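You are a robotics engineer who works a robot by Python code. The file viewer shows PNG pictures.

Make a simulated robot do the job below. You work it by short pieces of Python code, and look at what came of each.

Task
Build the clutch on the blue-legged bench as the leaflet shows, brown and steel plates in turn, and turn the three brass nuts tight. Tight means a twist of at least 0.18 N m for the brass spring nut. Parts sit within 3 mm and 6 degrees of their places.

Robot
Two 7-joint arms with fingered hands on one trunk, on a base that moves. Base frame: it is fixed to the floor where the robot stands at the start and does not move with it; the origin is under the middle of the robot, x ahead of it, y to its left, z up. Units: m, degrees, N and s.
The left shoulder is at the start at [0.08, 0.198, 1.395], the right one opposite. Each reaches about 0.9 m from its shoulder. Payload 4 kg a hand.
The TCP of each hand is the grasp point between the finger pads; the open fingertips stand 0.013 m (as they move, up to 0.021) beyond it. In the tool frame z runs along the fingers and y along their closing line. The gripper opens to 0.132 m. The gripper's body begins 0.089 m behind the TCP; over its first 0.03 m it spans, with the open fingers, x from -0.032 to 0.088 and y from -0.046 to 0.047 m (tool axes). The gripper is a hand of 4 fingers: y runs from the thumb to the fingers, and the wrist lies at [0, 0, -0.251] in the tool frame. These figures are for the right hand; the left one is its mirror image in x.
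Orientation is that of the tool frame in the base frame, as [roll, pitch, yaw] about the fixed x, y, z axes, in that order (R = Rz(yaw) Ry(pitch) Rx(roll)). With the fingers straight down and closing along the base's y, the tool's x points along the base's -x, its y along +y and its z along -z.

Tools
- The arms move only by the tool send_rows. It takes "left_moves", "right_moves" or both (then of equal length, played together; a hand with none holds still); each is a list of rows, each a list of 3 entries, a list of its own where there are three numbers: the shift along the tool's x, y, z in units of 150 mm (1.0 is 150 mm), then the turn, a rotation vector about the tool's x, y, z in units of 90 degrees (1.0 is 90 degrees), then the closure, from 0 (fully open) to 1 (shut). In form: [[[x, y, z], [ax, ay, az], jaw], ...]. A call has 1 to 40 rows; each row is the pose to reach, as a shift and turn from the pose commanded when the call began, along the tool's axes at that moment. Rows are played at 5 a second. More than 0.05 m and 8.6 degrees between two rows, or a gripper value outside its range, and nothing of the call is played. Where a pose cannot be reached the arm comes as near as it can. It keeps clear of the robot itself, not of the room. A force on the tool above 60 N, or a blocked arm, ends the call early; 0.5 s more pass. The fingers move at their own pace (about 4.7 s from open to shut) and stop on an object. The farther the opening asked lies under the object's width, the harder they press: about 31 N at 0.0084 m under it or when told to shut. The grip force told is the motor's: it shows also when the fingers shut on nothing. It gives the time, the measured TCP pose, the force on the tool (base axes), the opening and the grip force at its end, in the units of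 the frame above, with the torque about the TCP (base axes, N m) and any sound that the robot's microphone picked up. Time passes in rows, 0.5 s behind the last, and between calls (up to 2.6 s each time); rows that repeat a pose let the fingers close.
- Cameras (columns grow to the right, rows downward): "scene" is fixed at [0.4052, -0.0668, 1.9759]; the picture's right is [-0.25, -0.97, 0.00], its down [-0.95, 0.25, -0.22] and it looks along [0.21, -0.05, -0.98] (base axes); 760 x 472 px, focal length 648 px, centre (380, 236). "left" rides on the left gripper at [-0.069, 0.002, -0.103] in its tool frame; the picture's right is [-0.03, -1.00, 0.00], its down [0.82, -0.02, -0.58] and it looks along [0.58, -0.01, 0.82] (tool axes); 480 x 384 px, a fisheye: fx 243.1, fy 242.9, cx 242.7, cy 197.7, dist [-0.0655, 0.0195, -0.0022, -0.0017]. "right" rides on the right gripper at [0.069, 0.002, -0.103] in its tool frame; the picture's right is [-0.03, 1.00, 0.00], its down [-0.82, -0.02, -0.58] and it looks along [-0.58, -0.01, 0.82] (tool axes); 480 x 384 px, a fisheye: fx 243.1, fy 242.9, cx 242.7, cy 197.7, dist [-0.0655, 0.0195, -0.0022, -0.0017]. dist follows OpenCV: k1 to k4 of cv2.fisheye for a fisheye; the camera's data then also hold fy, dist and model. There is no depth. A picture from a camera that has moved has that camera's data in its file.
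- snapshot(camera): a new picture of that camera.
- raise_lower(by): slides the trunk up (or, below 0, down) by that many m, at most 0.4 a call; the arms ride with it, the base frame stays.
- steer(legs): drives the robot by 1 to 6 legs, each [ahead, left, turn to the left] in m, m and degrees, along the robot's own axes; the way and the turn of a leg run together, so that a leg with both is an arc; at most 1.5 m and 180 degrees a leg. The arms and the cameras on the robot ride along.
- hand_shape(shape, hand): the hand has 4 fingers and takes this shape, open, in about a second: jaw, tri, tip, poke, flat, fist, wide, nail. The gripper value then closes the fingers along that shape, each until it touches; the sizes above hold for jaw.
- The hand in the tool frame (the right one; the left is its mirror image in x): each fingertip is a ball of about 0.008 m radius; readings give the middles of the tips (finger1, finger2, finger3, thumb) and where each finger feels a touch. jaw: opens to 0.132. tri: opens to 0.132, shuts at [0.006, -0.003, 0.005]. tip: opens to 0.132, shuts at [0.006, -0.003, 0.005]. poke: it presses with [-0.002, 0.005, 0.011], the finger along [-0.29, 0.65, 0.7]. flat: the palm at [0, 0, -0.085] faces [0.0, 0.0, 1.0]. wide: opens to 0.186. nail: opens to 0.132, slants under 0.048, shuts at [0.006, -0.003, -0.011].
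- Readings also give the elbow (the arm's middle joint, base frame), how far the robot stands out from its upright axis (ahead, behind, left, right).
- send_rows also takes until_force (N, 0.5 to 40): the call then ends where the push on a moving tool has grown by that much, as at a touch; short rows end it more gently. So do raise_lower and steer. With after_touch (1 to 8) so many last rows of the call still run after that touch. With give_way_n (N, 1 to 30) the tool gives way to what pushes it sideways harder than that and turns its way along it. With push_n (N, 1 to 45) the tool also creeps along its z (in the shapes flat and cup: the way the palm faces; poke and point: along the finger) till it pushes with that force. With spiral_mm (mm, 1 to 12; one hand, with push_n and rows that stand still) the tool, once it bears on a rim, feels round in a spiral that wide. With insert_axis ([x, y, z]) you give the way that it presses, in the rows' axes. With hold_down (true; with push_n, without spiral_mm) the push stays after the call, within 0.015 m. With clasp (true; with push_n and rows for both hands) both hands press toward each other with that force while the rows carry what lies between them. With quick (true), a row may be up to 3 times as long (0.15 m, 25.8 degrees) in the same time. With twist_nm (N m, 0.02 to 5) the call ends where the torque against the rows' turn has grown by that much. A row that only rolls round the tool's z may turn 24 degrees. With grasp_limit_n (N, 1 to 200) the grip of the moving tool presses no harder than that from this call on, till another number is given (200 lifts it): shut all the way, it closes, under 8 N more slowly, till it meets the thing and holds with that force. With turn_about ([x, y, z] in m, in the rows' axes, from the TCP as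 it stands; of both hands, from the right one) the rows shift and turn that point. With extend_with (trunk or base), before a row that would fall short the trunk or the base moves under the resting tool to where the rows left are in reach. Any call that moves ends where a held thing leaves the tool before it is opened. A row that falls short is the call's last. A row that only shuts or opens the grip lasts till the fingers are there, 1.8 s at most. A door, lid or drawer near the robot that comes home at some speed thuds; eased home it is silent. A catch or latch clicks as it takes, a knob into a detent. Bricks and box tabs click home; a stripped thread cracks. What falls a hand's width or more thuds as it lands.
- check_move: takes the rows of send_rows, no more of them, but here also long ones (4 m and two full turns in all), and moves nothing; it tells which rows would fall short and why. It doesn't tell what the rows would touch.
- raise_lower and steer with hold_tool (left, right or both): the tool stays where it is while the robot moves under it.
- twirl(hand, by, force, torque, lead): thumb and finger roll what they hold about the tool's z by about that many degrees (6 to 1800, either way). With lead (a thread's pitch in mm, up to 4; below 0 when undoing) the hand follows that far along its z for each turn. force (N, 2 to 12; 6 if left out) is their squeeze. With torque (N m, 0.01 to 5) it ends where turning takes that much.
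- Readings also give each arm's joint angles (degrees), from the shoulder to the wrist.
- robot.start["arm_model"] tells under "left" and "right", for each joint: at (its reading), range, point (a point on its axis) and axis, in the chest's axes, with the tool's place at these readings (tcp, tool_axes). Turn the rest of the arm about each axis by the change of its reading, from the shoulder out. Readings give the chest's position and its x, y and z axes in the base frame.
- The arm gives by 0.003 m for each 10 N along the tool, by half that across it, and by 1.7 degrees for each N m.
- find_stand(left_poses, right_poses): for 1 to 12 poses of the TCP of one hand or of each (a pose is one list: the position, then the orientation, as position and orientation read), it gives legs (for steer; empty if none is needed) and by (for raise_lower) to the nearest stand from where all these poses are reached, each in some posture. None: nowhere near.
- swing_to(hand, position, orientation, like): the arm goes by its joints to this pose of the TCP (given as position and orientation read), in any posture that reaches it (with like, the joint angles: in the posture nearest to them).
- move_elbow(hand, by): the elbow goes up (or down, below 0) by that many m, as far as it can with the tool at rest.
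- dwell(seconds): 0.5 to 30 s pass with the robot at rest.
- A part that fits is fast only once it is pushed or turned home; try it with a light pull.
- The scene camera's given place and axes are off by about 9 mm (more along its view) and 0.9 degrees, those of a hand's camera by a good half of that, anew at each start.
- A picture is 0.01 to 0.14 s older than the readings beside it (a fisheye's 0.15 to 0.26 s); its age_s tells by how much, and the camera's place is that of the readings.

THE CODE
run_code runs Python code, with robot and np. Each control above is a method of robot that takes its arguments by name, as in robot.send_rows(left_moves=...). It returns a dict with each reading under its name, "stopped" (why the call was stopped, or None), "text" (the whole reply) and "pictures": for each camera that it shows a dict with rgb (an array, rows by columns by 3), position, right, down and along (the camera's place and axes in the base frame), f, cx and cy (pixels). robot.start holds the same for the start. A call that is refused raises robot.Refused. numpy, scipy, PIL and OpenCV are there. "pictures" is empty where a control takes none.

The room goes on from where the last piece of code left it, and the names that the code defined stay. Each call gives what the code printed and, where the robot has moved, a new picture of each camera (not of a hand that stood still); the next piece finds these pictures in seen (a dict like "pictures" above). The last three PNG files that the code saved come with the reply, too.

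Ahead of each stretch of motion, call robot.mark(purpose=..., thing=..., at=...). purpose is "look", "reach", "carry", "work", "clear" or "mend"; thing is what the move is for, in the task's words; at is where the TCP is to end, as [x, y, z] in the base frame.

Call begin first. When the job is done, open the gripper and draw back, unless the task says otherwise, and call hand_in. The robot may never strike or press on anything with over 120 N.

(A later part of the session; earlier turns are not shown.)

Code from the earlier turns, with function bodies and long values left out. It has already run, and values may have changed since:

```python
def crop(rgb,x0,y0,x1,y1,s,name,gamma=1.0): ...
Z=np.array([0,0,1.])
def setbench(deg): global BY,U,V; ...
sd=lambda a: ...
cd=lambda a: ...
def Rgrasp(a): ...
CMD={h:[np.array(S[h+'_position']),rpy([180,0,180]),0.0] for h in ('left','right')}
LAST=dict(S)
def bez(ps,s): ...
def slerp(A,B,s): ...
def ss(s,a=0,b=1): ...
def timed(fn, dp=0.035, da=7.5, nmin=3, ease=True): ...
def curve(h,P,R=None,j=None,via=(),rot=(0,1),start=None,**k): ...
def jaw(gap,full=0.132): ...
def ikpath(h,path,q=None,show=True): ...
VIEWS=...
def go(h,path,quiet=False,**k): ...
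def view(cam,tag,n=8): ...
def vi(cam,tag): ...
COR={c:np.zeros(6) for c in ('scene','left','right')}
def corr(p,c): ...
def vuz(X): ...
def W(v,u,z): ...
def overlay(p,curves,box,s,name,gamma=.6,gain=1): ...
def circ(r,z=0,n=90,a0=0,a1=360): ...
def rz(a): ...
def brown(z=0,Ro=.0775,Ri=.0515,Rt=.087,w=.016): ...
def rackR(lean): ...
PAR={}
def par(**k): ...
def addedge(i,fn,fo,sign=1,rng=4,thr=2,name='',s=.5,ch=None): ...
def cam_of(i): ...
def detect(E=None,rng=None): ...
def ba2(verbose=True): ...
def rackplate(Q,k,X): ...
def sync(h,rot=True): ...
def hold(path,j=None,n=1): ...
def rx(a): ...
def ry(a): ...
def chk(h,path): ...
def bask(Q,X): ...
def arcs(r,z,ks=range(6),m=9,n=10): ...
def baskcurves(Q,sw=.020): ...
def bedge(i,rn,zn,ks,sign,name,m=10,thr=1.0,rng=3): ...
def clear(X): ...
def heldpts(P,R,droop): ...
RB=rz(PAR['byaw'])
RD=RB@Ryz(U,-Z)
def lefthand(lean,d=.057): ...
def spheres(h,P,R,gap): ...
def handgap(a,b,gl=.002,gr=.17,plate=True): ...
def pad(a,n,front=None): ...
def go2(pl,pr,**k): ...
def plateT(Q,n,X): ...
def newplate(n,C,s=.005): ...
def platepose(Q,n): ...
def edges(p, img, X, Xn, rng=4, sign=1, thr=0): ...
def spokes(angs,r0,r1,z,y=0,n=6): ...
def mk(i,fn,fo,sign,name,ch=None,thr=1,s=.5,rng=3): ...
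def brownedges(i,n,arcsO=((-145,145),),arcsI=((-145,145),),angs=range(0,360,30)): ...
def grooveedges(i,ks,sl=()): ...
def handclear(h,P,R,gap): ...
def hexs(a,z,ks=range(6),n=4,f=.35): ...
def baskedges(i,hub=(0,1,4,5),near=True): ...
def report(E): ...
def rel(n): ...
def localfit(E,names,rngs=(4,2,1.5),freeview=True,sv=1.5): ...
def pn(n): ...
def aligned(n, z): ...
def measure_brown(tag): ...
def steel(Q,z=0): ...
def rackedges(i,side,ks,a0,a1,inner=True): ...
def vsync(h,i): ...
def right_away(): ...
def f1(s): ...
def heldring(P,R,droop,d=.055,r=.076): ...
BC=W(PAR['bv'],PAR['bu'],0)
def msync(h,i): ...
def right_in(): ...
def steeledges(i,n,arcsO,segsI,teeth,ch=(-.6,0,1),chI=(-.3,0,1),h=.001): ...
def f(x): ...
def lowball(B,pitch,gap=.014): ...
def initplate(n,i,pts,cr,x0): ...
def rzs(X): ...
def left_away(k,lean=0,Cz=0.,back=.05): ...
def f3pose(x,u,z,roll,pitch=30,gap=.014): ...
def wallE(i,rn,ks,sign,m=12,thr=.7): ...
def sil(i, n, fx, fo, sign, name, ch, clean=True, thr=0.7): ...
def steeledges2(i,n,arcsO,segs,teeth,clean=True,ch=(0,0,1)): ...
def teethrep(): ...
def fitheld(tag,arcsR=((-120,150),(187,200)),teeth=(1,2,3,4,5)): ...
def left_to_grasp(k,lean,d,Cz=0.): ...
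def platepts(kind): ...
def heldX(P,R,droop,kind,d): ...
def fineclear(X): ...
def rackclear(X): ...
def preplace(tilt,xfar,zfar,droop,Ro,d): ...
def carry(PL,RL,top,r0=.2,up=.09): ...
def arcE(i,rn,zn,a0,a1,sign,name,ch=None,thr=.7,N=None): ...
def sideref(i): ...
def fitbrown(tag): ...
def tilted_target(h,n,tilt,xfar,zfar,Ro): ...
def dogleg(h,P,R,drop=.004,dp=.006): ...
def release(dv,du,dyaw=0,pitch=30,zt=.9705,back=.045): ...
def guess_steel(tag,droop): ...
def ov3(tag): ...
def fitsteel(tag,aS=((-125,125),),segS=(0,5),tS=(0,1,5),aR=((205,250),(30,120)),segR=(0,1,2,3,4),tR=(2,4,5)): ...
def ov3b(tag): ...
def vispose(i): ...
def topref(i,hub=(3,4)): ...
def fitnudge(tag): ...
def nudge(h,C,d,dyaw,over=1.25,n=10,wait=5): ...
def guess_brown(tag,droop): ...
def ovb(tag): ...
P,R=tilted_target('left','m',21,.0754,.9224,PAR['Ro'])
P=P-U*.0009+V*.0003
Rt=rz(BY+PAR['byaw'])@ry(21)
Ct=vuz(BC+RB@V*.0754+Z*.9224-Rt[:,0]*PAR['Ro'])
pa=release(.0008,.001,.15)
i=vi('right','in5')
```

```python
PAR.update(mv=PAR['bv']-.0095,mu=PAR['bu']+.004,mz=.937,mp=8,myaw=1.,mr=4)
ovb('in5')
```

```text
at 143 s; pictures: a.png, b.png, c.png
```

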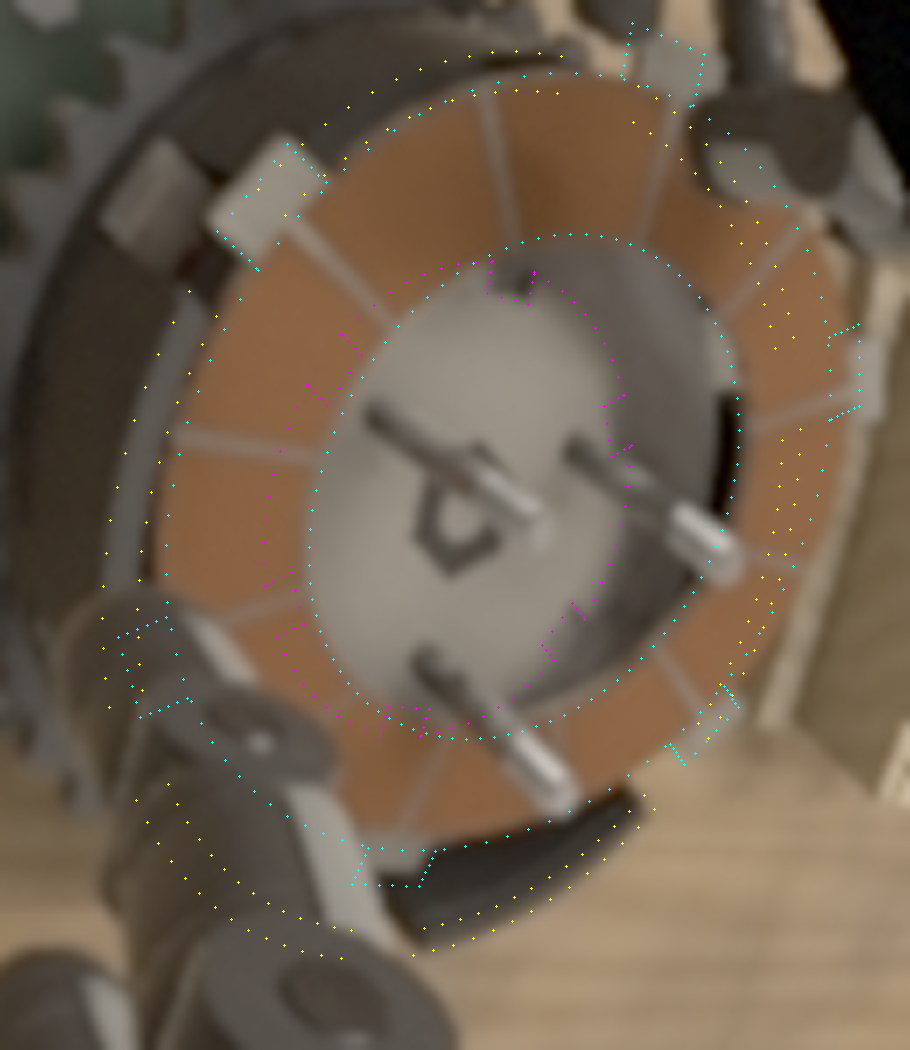

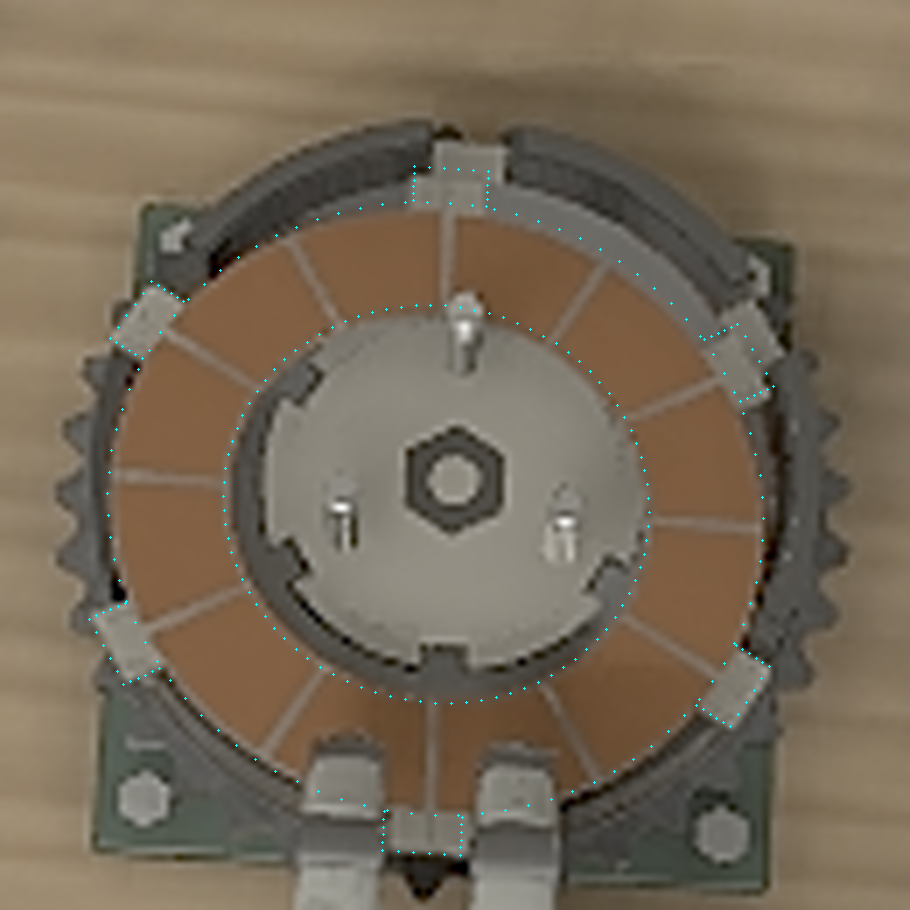

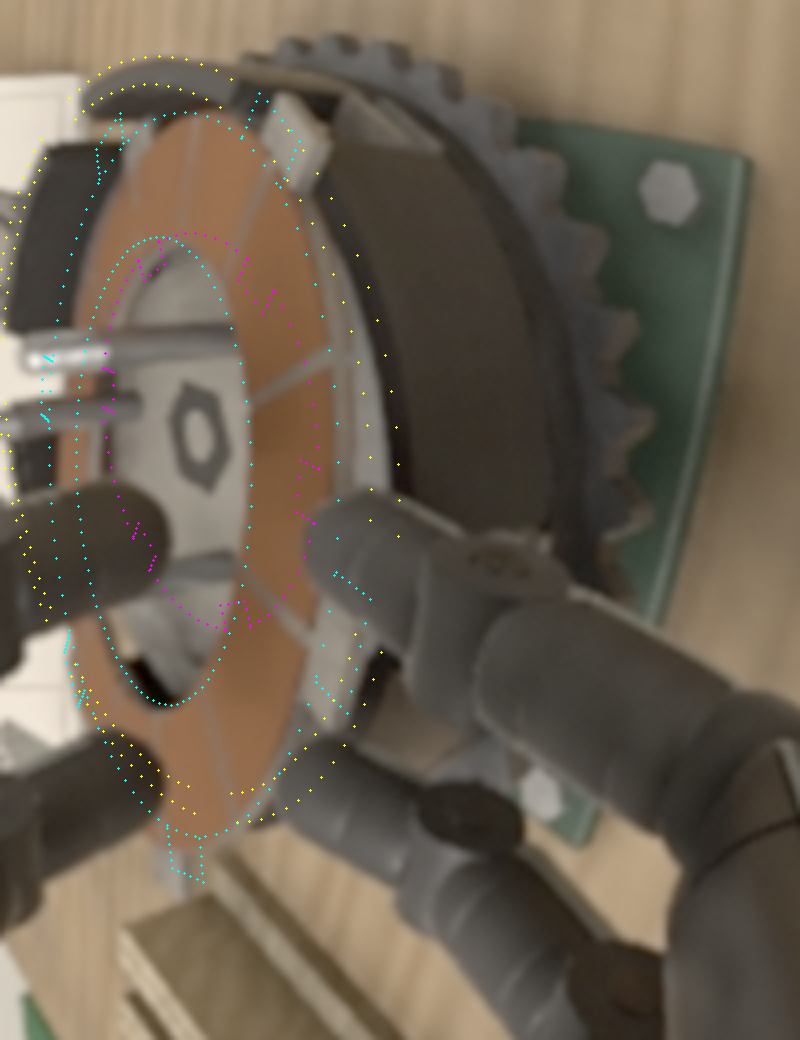

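```python
PAR.update(mv=PAR['bv']-.0105,mu=PAR['bu']+.004,mz=.9372,mp=9.5,myaw=1.8,mr=6)
fitbrown('in5')
P,R=vispose(vi('left','in5')); print('TCP',vuz(P-BC))
for t in LAST['left_fingertips']: print(vuz(P+R@np.array(t)-BC))
for a in (150,165,180,195,210,330,345,0): print(a,vuz(plateT(PAR,'m',np.array([cd(a),sd(a),0])*(.087 if a%60==0 else .0778))-BC))
```

```text
mRo 50 / 50 med -0.02 mad 0.19;  mRi 48 / 50 med 0.0 mad 0.1;  mspokes 72 / 72 med -0.0 mad 0.1;
  view d []
  mRo 50 / 50 med -0.09 mad 0.1;  mRi 48 / 50 med 0.0 mad 0.1;  mspokes 72 / 72 med -0.0 mad 0.01;  mRo 16 / 16 med -0.19 mad 0.22;  mRo 17 / 17 med -0.12 mad 0.21;  mRi 25 / 25 med -0.02 mad 0.11;  mRi 19 / 22 med 0.1 mad 0.18;  mspokes 34 / 36 med 0.1 mad 0.13;  wi3 2 / 10 med -1.06 mad 1.06;  wi4 8 / 9 med 0.45 mad 0.45;  hub3 3 / 12 med 0.44 mad 0.44;  hub4 1 / 12 med 0.52 mad 0.52;
  view d [array([-3.3, -0.5,  1.4,  0.7,  1.2, -1.2])]
plate-basket mm -9.74 3.47 z 0.9365 yaw 1.51 pitch 11.27 roll 6.94
tab side offset mm [ 5.64 11.32  6.91 -1.37 -9.04 -6.44] z [0.9203 0.9369 0.9531 0.9527 0.9361 0.9199] far edge [0.0665 0.0057 0.9213]
TCP [-0.0955  0.0024  0.972 ]
[-0.082  -0.0161  0.9823]
[-0.0834  0.0208  0.9837]
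[-0.0986  0.0199  0.955 ]
[-0.0986 -0.0165  0.9554]
150 [-0.076   0.0402  0.9543]
165 [-0.0835  0.0213  0.9536]
180 [-0.095   0.001   0.9535]
195 [-0.0833 -0.0187  0.9488]
210 [-0.0756 -0.0371  0.9451]
330 [ 0.0565 -0.0332  0.9187]
345 [ 0.064  -0.0144  0.9194]
0 [0.0755 0.006  0.9195]
at 143 s; pictures: a.png, b.png
```

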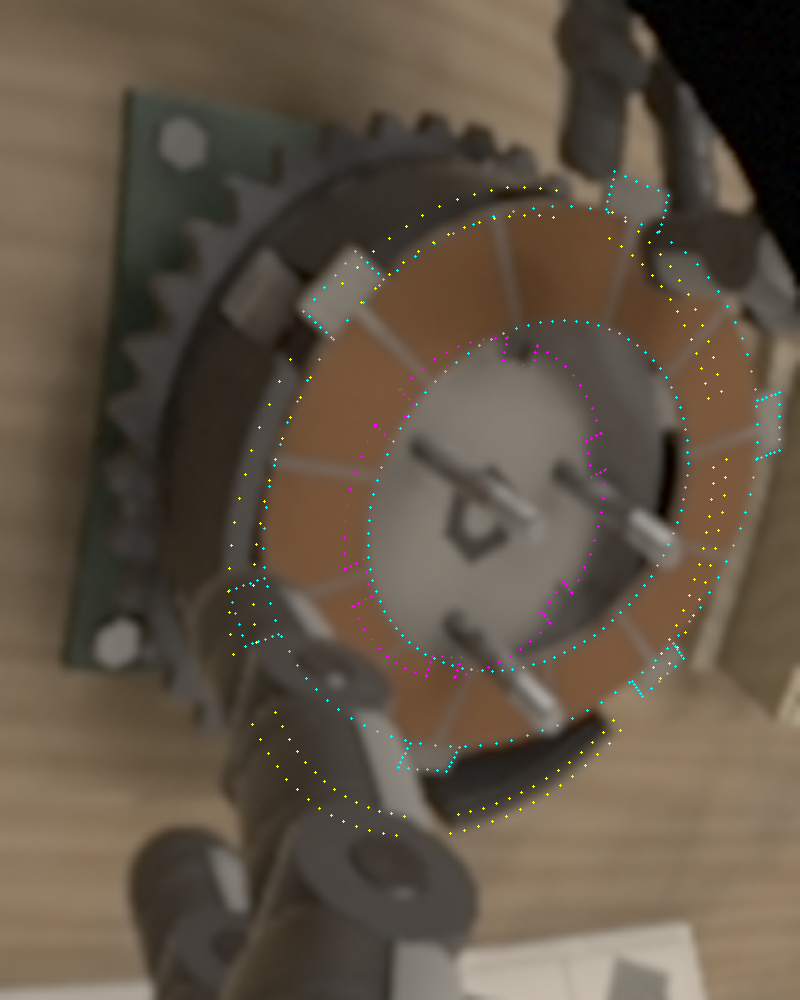

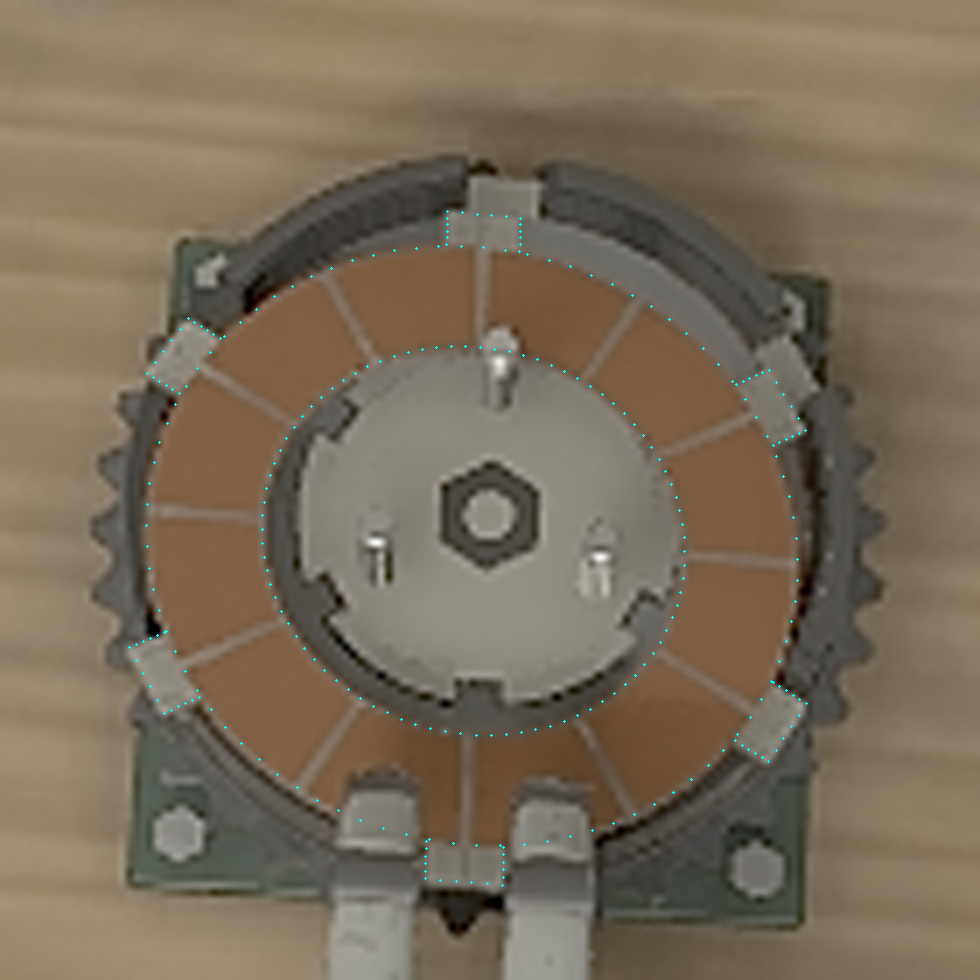

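```python
msync('left',vi('left','in5')); msync('right',vi('right','in5'))
PAR['mz']+=.0015; PAR['mv']-=.0004
P0,R0_,_=CMD['left']
pl=curve('left',BC-V*.115+U*.16+Z*.98,rz(-35)@R0_@rx(-8),via=[P0-V*.05,P0-V*.05+U*.05],rot=(.15,1),dp=.025); chk('left',pl); ikpath('left',pl)
Rn=rz(58)@RD; Xc=plateT(PAR,'m',np.array([cd(147)*.061,sd(147)*.061,.002])); print(vuz(Xc-BC))
Pc=Xc-Rn[:,1]*(.088+.0015)+Z*.0035   # TCP at first touch
P0=CMD['right'][0]; Pn=Pc+Z*.004
pr=curve('right',Pn,Rn,j=jaw(.16,.186),via=[W(.668,-.05,1.045),Pn+Z*.08,Pn+Z*.05],rot=(0,.8),dp=.02); chk('right',pr); ikpath('right',pr)
n=max(len(pl),len(pr)); pr=pad(pr,n,front=tuple(CMD['right'])); pl=pad(pl,n)
print(n,[handgap(a,b,.016,.16,False) for a,b in zip(pl,pr)])
print([fineclear(spheres('right',b[0],b[1],.16)[0]) for b in pr]); print([int(handclear('left',a[0],a[1],.016)) for a in pl])
```

```text
left hand would fall short: row 4, 5, 6, 7, 8, 9, 10 (row 4: joint 7 at its end (1 is at the shoulder); short by 0.016 m and 6.0 degrees; another posture of the arm reaches the last pose; with extend_with the robot looks for a place from which the rows are in reach)
3 [ -32.  -49.   95.   29.  164.   13. -171.] 19.3 elbow [0.0959 0.1879 1.1948] wrist [0.3393 0.0379 1.0825]
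4 [ -31.  -50.   95.   27.  164.    6. -170.] 57.6 elbow [0.0942 0.1893 1.1947] wrist [0.3341 0.0474 1.0653]
9 [  4. -25.  84.  15.  91. -63. -76.] 0.0 elbow [0.172  0.2046 1.1894] wrist [0.4558 0.2259 1.0736]
[-0.0601  0.0348  0.9539]
every row is in reach
15 [ -3.  45.  16.  34. 141. 116.  14.] 0.0 elbow [ 0.3611 -0.1817  1.2241] wrist [ 0.6676 -0.1645  1.2127]
16 [115, 120, 129, 131, 132, 134, 135, 137, 136, 126, 114, 104, 98, 95, 96, 96]
[(110, 104), (100, 101), (88, 99), (78, 100), (71, 101), (67, 102), (66, 102), (64, 99), (59, 94), (56, 89), (53, 82), (49, 71), (41, 55), (36, 36), (35, 25), (35, 21)]
[19, 32, 45, 53, 59, 68, 78, 75, 65, 62, 62, 62, 62, 62, 62, 62]
at 143 s; pictures: scene
```

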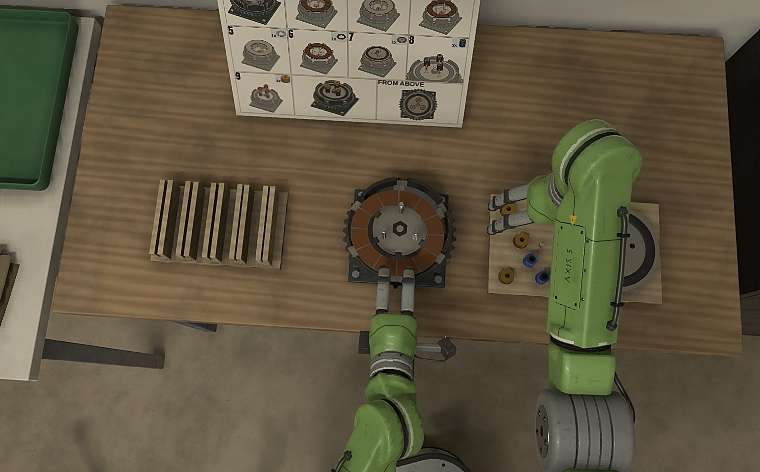

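```python
P0,R0_,j0=CMD['left']; Re=Rgrasp(30); Pe=W(.61,.30,1.03)
pl=timed(lambda t:(bez([P0,P0-V*.03+U*.02+Z*.06,W(.56,.24,1.09),Pe],t),slerp(R0_,Re,ss(t,.05,.95)),j0 if t<.3 else 0.),dp=.03,da=7.5); chk('left',pl); ikpath('left',pl)
P0=CMD['right'][0]
pr=curve('right',Pn,Rn,j=jaw(.16,.186),via=[W(.668,-.05,1.045),Pn+Z*.08,Pn+Z*.05],rot=(0,.8),dp=.02)
n=max(len(pl),len(pr)); pr=pad(pr,n,front=tuple(CMD['right'])); pl=pad(pl,n)
print(n,[handgap(a,b,.016 if k<8 else .132,.16,False) for k,(a,b) in enumerate(zip(pl,pr))]); print([int(handclear('left',a[0],a[1],.016 if k<8 else .132)) for k,a in enumerate(pl)])
```

```text
every row is in reach
16 [  -8.    7.   51.   54.  155.   99. -130.] 0.0 elbow [0.2591 0.1738 1.1688] wrist [0.5535 0.1347 1.2476]
17 [118, 123, 127, 124, 120, 113, 105, 98, 77, 66, 59, 54, 54, 68, 88, 100, 104]
[21, 38, 55, 67, 76, 85, 93, 101, 81, 88, 95, 101, 106, 110, 113, 104, 99]
at 143 s; pictures: scene
```

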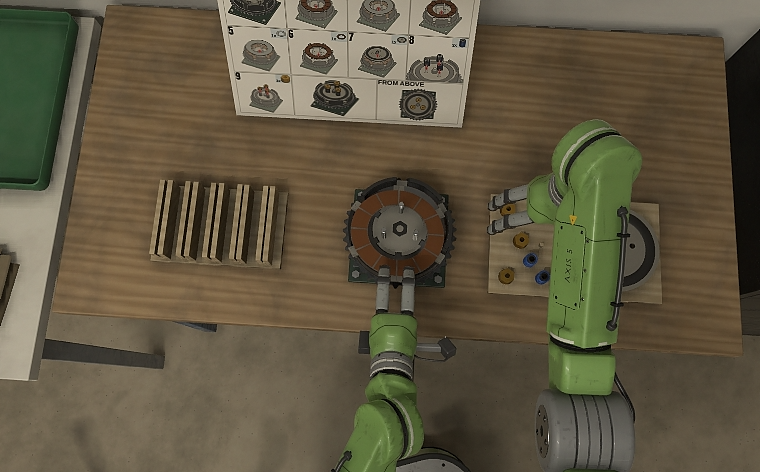

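```python
pr=pad(pr,n+3,front=tuple(CMD['right'])); pl=pad(pl,n+3)
robot.mark(purpose='mend',thing='third brown plate',at=[float(x) for x in Pn])
r=go2(pl,pr)
view('right','bn0'); view('left','bn0')
def bref(i): return [e for e in baskedges(i,hub=(),near=False)]+[wallE(i,'Rwo',(0,3,4,5),1)]
def fitbn(tag,rngs=(3,2,1.5),show=True):
    i=vi('right',tag); Eb=bref(i); localfit(Eb,[],(4,1.5))
    for k,s_ in zip(pn('m'),[.004]*3+[4]*3): par(**{k:(PAR[k],s_)})
    E=brownedges(i,'m',((-165,-128),(-112,-68),(-52,-8),(8,52),(68,100)),((-170,110),),(210,240,270,300,330,0,30,60,90))
    localfit(E+Eb,pn('m'),rngs); rel('m')
    X=vuz(plateT(PAR,'m',circ(.083,0,7)[:6])-BC)@rz(PAR['byaw']); print('tab side offset mm',np.round([(rz(-60*k)@x)[1]*1e3 for k,x in enumerate(X)],2),'z',X[:,2].round(4))
    overlay(cam_of(i),[plateT(PAR,'m',brown(.0018,PAR['Ro'],PAR['Ri'],.087,.018))]+baskcurves(PAR,PAR['sw'])[:3:2],(110,10,440,300),3.5,'a.png',.6,1.3)
    print('TCP',vuz(vispose(i)[0]-BC)); return i
i=fitbn('bn0')
```

```text
t 148.5 stopped: None | pos [0.6721 0.0951 1.0297] err mm [-0.9 -0.5 -0.3] rot err [ 0.14  0.16 -0.05]
  F [-0.7, -0.5, -0.1] T [-0.04, -0.02, -0.01] gap 0.1301 grip 0.0 q [-7.8, 5.8, 51.5, 55.0, 154.5, 99.4, -130.2] chest z 1.3945
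  tips [[-0.0178, 0.0737, 0.0052], [0.0183, 0.0738, 0.0042], [0.0178, -0.0739, 0.0051], [-0.0188, -0.0739, 0.0048]]
   {"left joints allow a turn about the tool's z of": [40.0, -300.0], "right joints allow a turn about the tool's z of": [160.0, -190.0]}
t 148.5 stopped: None | pos [ 0.6685 -0.166   0.9591] err mm [ 0.8 -1.5 -2.3] rot err [-0.13  0.15 -0.28]
  F [-0.5, -0.1, 1.0] T [0.05, 0.03, 0.0] gap 0.1607 grip 0.0 q [-3.2, 43.6, 15.9, 36.1, 140.2, 117.7, 13.8] chest z 1.3945
  tips [[0.018, 0.0882, -0.0039], [-0.0175, 0.0878, -0.003], [-0.0179, -0.088, -0.0037], [0.0173, -0.0879, -0.0044]]
   {"left joints allow a turn about the tool's z of": [40.0, -300.0], "right joints allow a turn about the tool's z of": [160.0, -190.0]}
  hex 20 / 24 med -0.01 mad 0.16;  hc 16 / 16 med 0.05 mad 0.14;  Rwo 29 / 40 med -0.05 mad 0.11;
  view d [array([-0.6,  1. ,  0.1,  0.4, -0. ,  0.2])]
  mRo 7 / 8 med 0.4 mad 0.4;  mRo 9 / 9 med -0.1 mad 0.1;  mRo 9 / 9 med 0.18 mad 0.18;  mRo 9 / 9 med -0.52 mad 0.52;  mRo 7 / 7 med -0.19 mad 0.19;  mRi 46 / 48 med -0.01 mad 0.19;  mspokes 54 / 54 med -0.02 mad 0.1;  hex 20 / 24 med 0.0 mad 0.11;  hc 16 / 16 med 0.09 mad 0.11;  Rwo 29 / 40 med -0.1 mad 0.11;
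  view d [array([-0.6,  1. ,  0.1,  0.4,  0. ,  0.2])]
plate-basket mm -10.26 3.94 z 0.9379 yaw 1.28 pitch 10.95 roll 6.77
tab side offset mm [ 5.78 11.71  6.9  -2.15 -9.99 -6.87] z [0.9221 0.9383 0.9541 0.9537 0.9375 0.9217]
TCP [ 0.0161 -0.0124  0.9596]
at 148 s; pictures: scene, right, left, a.png
```

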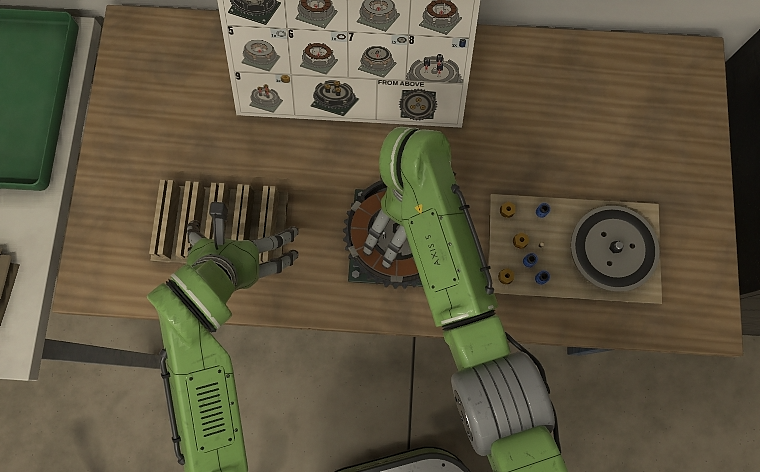

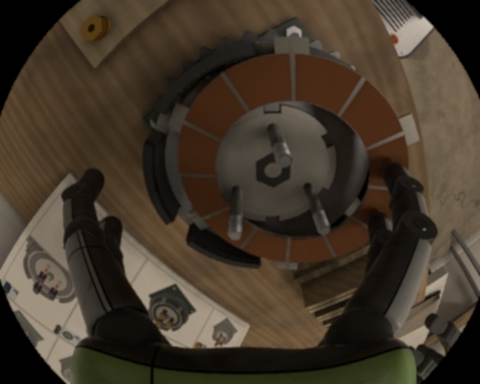

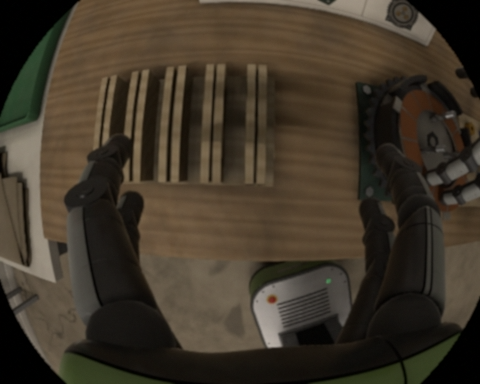

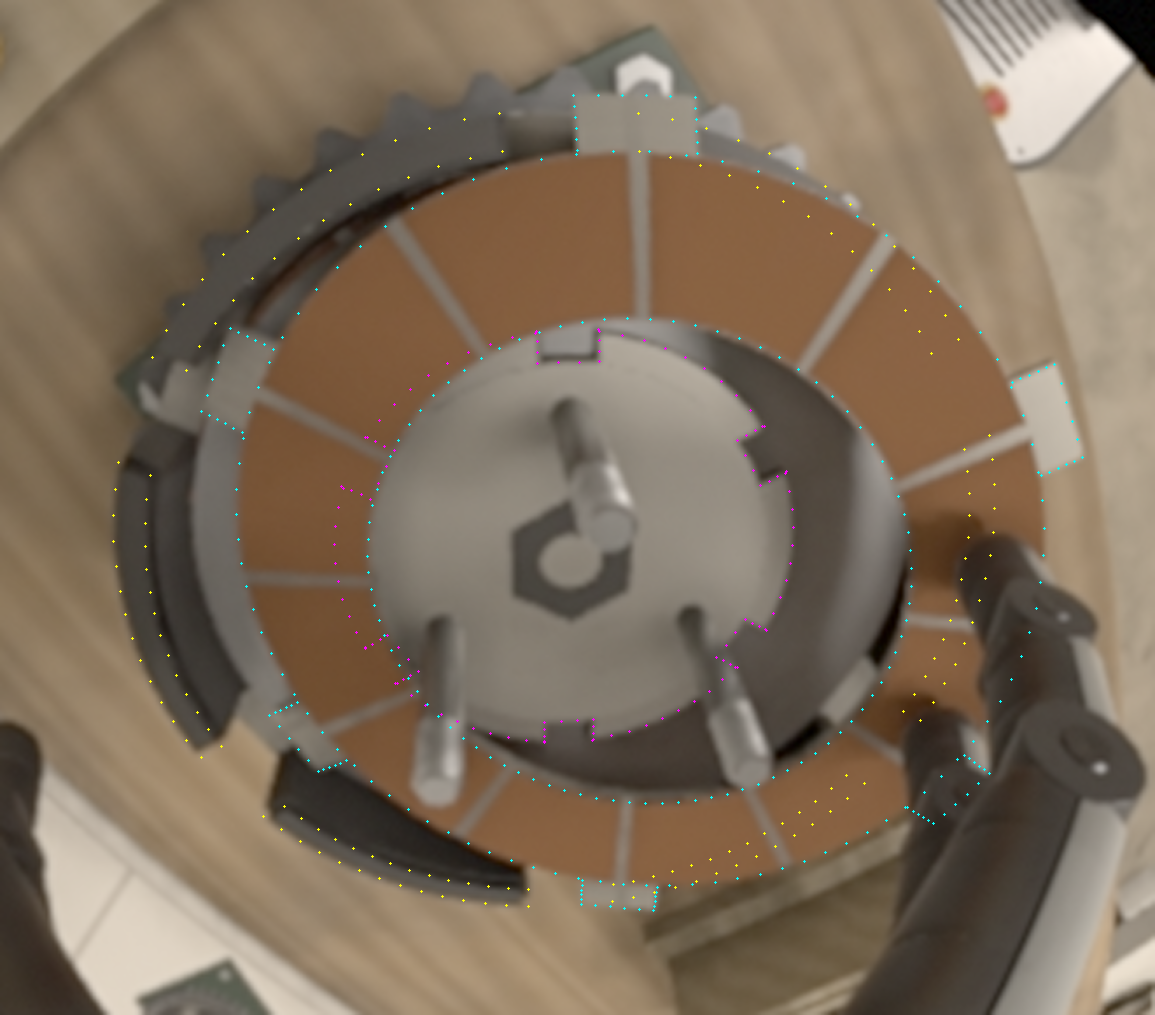

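```python
vsync('right',vi('right','bn0')); P0,R0_,j=CMD['right']
pr=[(P0-Z*dz+R0_[:,1]*dy,R0_,j) for dz,dy in [(.002,0),(.0045,.001),(.007,.002),(.0095,.0028),(.012,.0033),(.014,.0035),(.0153,.0035)]]
robot.mark(purpose='mend',thing='third brown plate',at=[float(x) for x in pr[-1][0]])
r=go('right',pr,until_force=4)
view('right','bn1'); view('left','bn1')
PAR.update(mv=PAR['bv']-.0115,mu=PAR['bu']+.0046,mz=.9395,mp=0,mr=0)
i=fitbn('bn1',(5,3,2,1.5))
```

```text
t 150.4 stopped: None | pos [ 0.6666 -0.1625  0.9444] err mm [ 1.1 -0.7  0.1] rot err [ 0.2   0.04 -0.1 ]
  F [0.0, 0.6, 0.5] T [0.04, 0.02, 0.02] gap 0.1575 grip 0.0 q [-3.5, 44.4, 13.4, 35.5, 142.0, 114.5, 15.8] chest z 1.3945
  tips [[0.018, 0.0882, -0.0039], [-0.0178, 0.0891, -0.004], [-0.0179, -0.088, -0.0037], [0.0181, -0.0879, -0.003]]
   {'right_touch': [None, [-0.0192, 0.089, 0.0038], None, None], "right joints allow a turn about the tool's z of": [150.0, -190.0]}
  hex 20 / 24 med -0.03 mad 0.14;  hc 12 / 16 med -0.01 mad 0.09;  Rwo 31 / 40 med 0.02 mad 0.16;
  view d [array([ 0.2, -0. , -0.2,  1.2,  0.6,  0.2])]
  mRo 8 / 8 med 0.4 mad 0.4;  mRo 9 / 9 med 0.2 mad 0.2;  mRo 8 / 9 med -0.21 mad 0.21;  mRo 9 / 9 med -0.32 mad 0.32;  mRo 7 / 7 med -0.21 mad 0.21;  mRi 44 / 48 med -0.01 mad 0.19;  mspokes 53 / 54 med 0.0 mad 0.09;  hex 20 / 24 med -0.03 mad 0.19;  hc 12 / 16 med 0.01 mad 0.11;  Rwo 30 / 40 med -0.01 mad 0.13;
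  view d [array([ 0.2,  0. , -0.3,  1.4,  0.6,  0.3])]
plate-basket mm -10.6 4.93 z 0.9394 yaw 0.8 pitch -0.15 roll -0.07
tab side offset mm [  6.12  12.8    7.84  -3.8  -10.49  -5.53] z [0.9396 0.9394 0.9392 0.9392 0.9394 0.9396]
TCP [ 0.0137 -0.0107  0.9447]
at 150 s; pictures: scene, right, a.png
```

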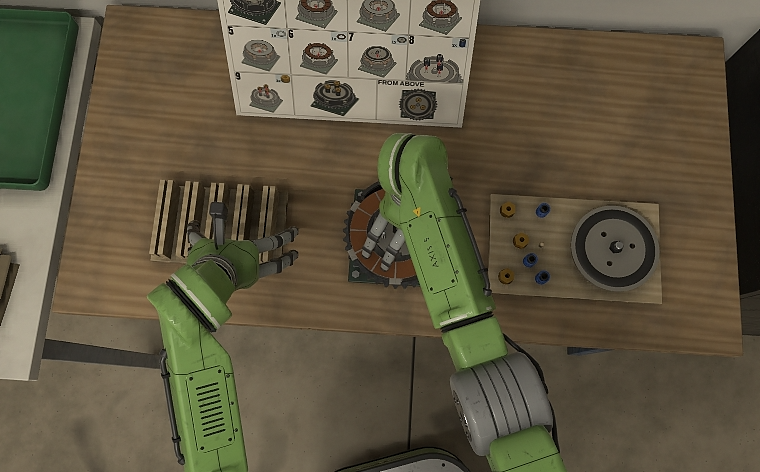

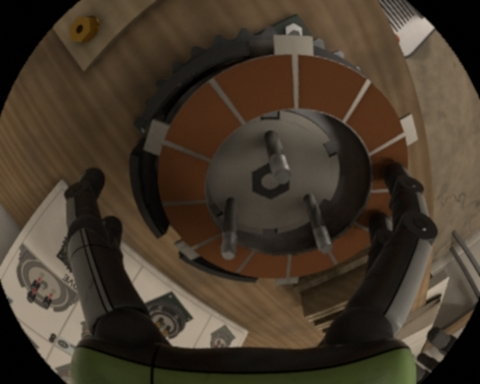

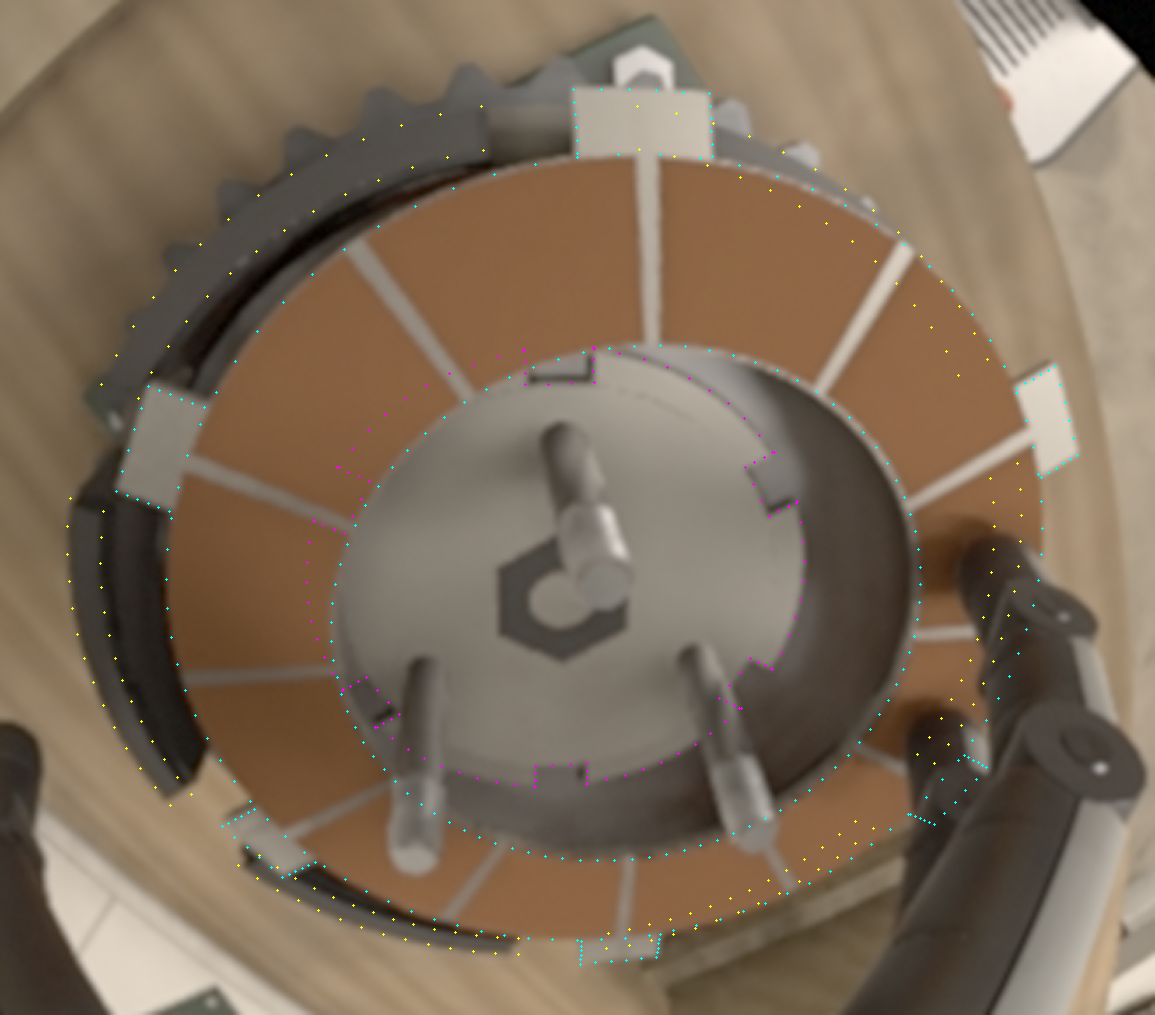

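```python
vsync('right',vi('right','bn1'))
C,_=platepose(PAR,'m'); P0,R0_,j=CMD['right']; d=V*.0106-U*.00493; pr=[(P0,R0_,j)]*2
for s in (.12,.28,.45,.6,.73,.84,.92,.99,1.05):
    D=rz(-.8*s); pr.append((C+d*s+D@(P0-C),D@R0_,j))
robot.mark(purpose='mend',thing='third brown plate',at=[float(x) for x in pr[-1][0]])
r=go('right',pr,push_n=2.2)
view('right','bn2'); view('left','bn2')
PAR.update(mv=PAR['bv'],mu=PAR['bu'],mz=.9215,mp=0,mr=0,myaw=.18)
i=vi('right','bn2'); localfit(bref(i),[],(4,1.5))
overlay(cam_of(i),[plateT(PAR,'m',brown(.0018,PAR['Ro'],PAR['Ri'],.087,.018))]+baskcurves(PAR,PAR['sw'])[:3:2],(110,10,440,300),3.5,'a.png',.6,1.3)
```

```text
t 153.1 stopped: None | pos [ 0.6749 -0.1716  0.9434] err mm [ 0.2 -0.8 -1.3] rot err [ 0.37 -0.11  0.45]
  F [-0.8, 0.4, 2.7] T [0.17, 0.17, 0.0] gap 0.1581 grip 0.1 q [-2.5, 48.4, 10.1, 32.6, 144.0, 111.2, 17.0] chest z 1.3945
  tips [[0.0181, 0.0872, -0.0035], [-0.0178, 0.0875, -0.0042], [-0.0179, -0.088, -0.0037], [0.0181, -0.0879, -0.003]]
   {'right_touch': [[0.0193, 0.0881, 0.0026], [-0.0181, 0.0878, 0.0029], None, None], "right joints allow a turn about the tool's z of": [150.0, -190.0]}
  hex 18 / 24 med -0.04 mad 0.13;  hc 16 / 16 med 0.02 mad 0.1;  Rwo 29 / 40 med -0.02 mad 0.16;
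  view d [array([-0.7, -0.3, -0.7,  2.5,  0.1,  0.1])]
at 153 s; pictures: scene, right, a.png
```

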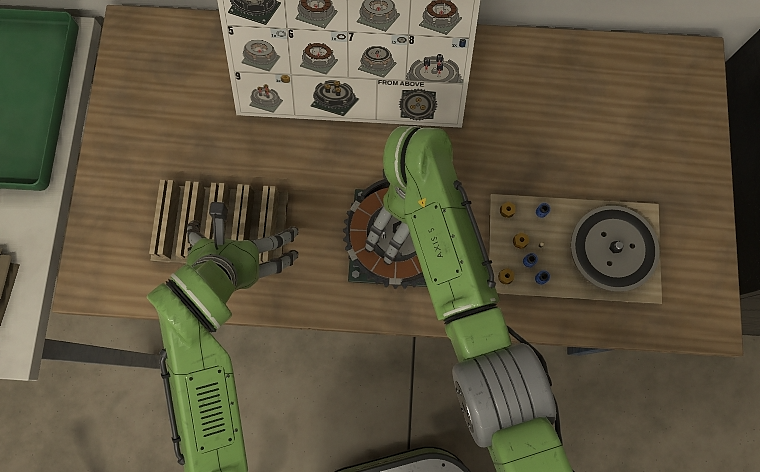

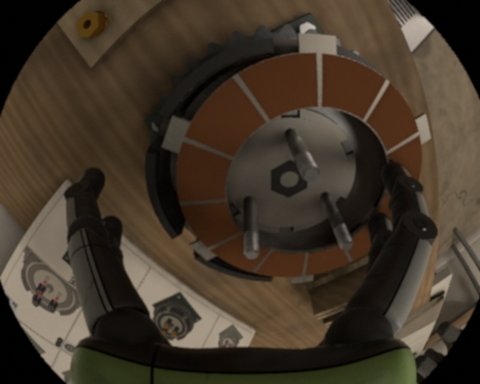

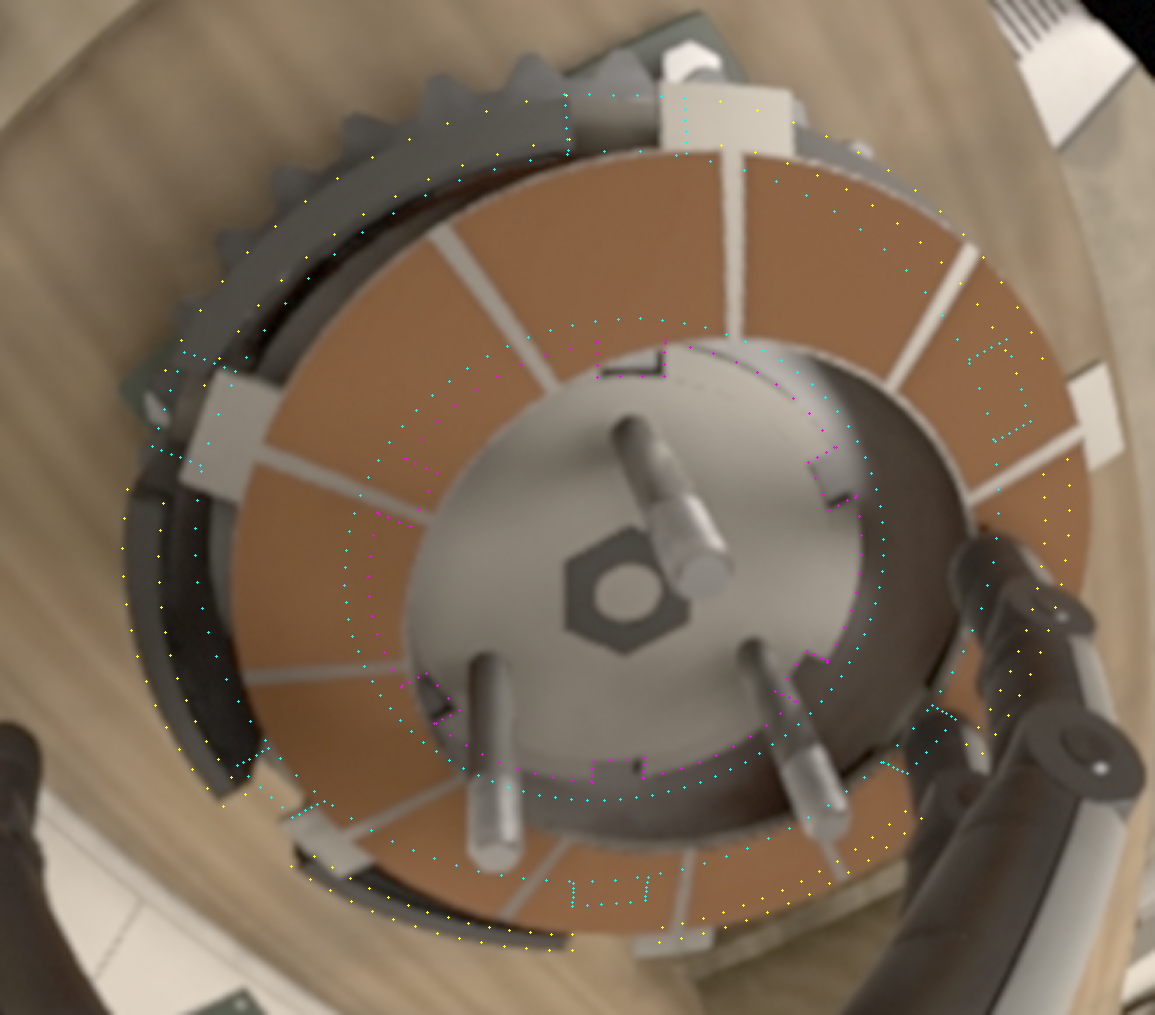

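```python
PAR.update(mv=PAR['bv']-.0106,mu=PAR['bu']+.0049,mz=.9395,mp=0,mr=0,myaw=1.)
i=fitbn('bn2',(5,3,2,1.5))
P,R=vispose(i); C,Rp=platepose(PAR,'m')
for t in LAST['right_touch'][:2]: x=Rp.T@(P+R@np.array(t)-C); print(x,np.hypot(*x[:2]),vuz(P+R@np.array(t)-BC))
print(r['text'][600:])
crop(cam_of(vi('left','bn2'))['rgb'],350,60,480,220,7,'b.png',.55)
```

```text
hex 19 / 24 med -0.02 mad 0.12;  hc 16 / 16 med 0.03 mad 0.09;  Rwo 28 / 40 med -0.02 mad 0.12;
  view d [array([-0.6, -0.2, -0.8,  3. ,  0.2,  0.2])]
  mRo 7 / 8 med 0.51 mad 0.51;  mRo 8 / 9 med 0.21 mad 0.21;  mRo 9 / 9 med 0.1 mad 0.2;  mRo 9 / 9 med -0.3 mad 0.3;  mRo 7 / 7 med -0.2 mad 0.2;  mRi 44 / 48 med -0.09 mad 0.2;  mspokes 54 / 54 med 0.0 mad 0.1;  hex 18 / 24 med 0.0 mad 0.16;  hc 16 / 16 med 0.05 mad 0.09;  Rwo 28 / 40 med 0.0 mad 0.11;
  view d [array([-0.7, -0.3, -0.8,  2.8,  0.1,  0.2])]
plate-basket mm -10.65 4.93 z 0.9395 yaw 0.84 pitch -0.21 roll -0.07
tab side offset mm [  6.18  12.91   7.95  -3.74 -10.47  -5.51] z [0.9398 0.9396 0.9393 0.9392 0.9394 0.9397]
TCP [ 0.0244 -0.0157  0.9436]
[-0.0494  0.0114  0.0022] 0.050673801503538125 [-0.0602  0.0154  0.9415]
[-0.0285  0.0424  0.0018] 0.0510519966491253 [-0.0399  0.0468  0.9411]
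ight_finger_gap: 0.1581
right_gripper_force: 0.1
right_shape: wide
right_fingertips: [[0.0181, 0.0872, -0.0035], [-0.0178, 0.0875, -0.0042], [-0.0179, -0.088, -0.0037], [0.0181, -0.0879, -0.003]]
right_touch: [[0.0193, 0.0881, 0.0026], [-0.0181, 0.0878, 0.0029], -, -]
right_joint angles: [-2.5, 48.4, 10.1, 32.6, 144.0, 111.2, 17.0]
right_elbow: [0.368, -0.1837, 1.2279]
right joints allow a turn about the tool's z of: [150.0, -190.0]
trunk travel left (down, up): [-0.805, 0.035]
robot x, y, heading: [0.0002, 0.0029, -0.1]
stands out: [0.758, 0.275, 0.275, 0.275]
chest position: [0.0044, 0.0001, 1.3945]
chest axes: [[1.0, 0.0, -0.003], [0.0, 1.0, -0.0001], [0.003, 0.0001, 1.0]]
at 153 s; pictures: a.png, b.png
```

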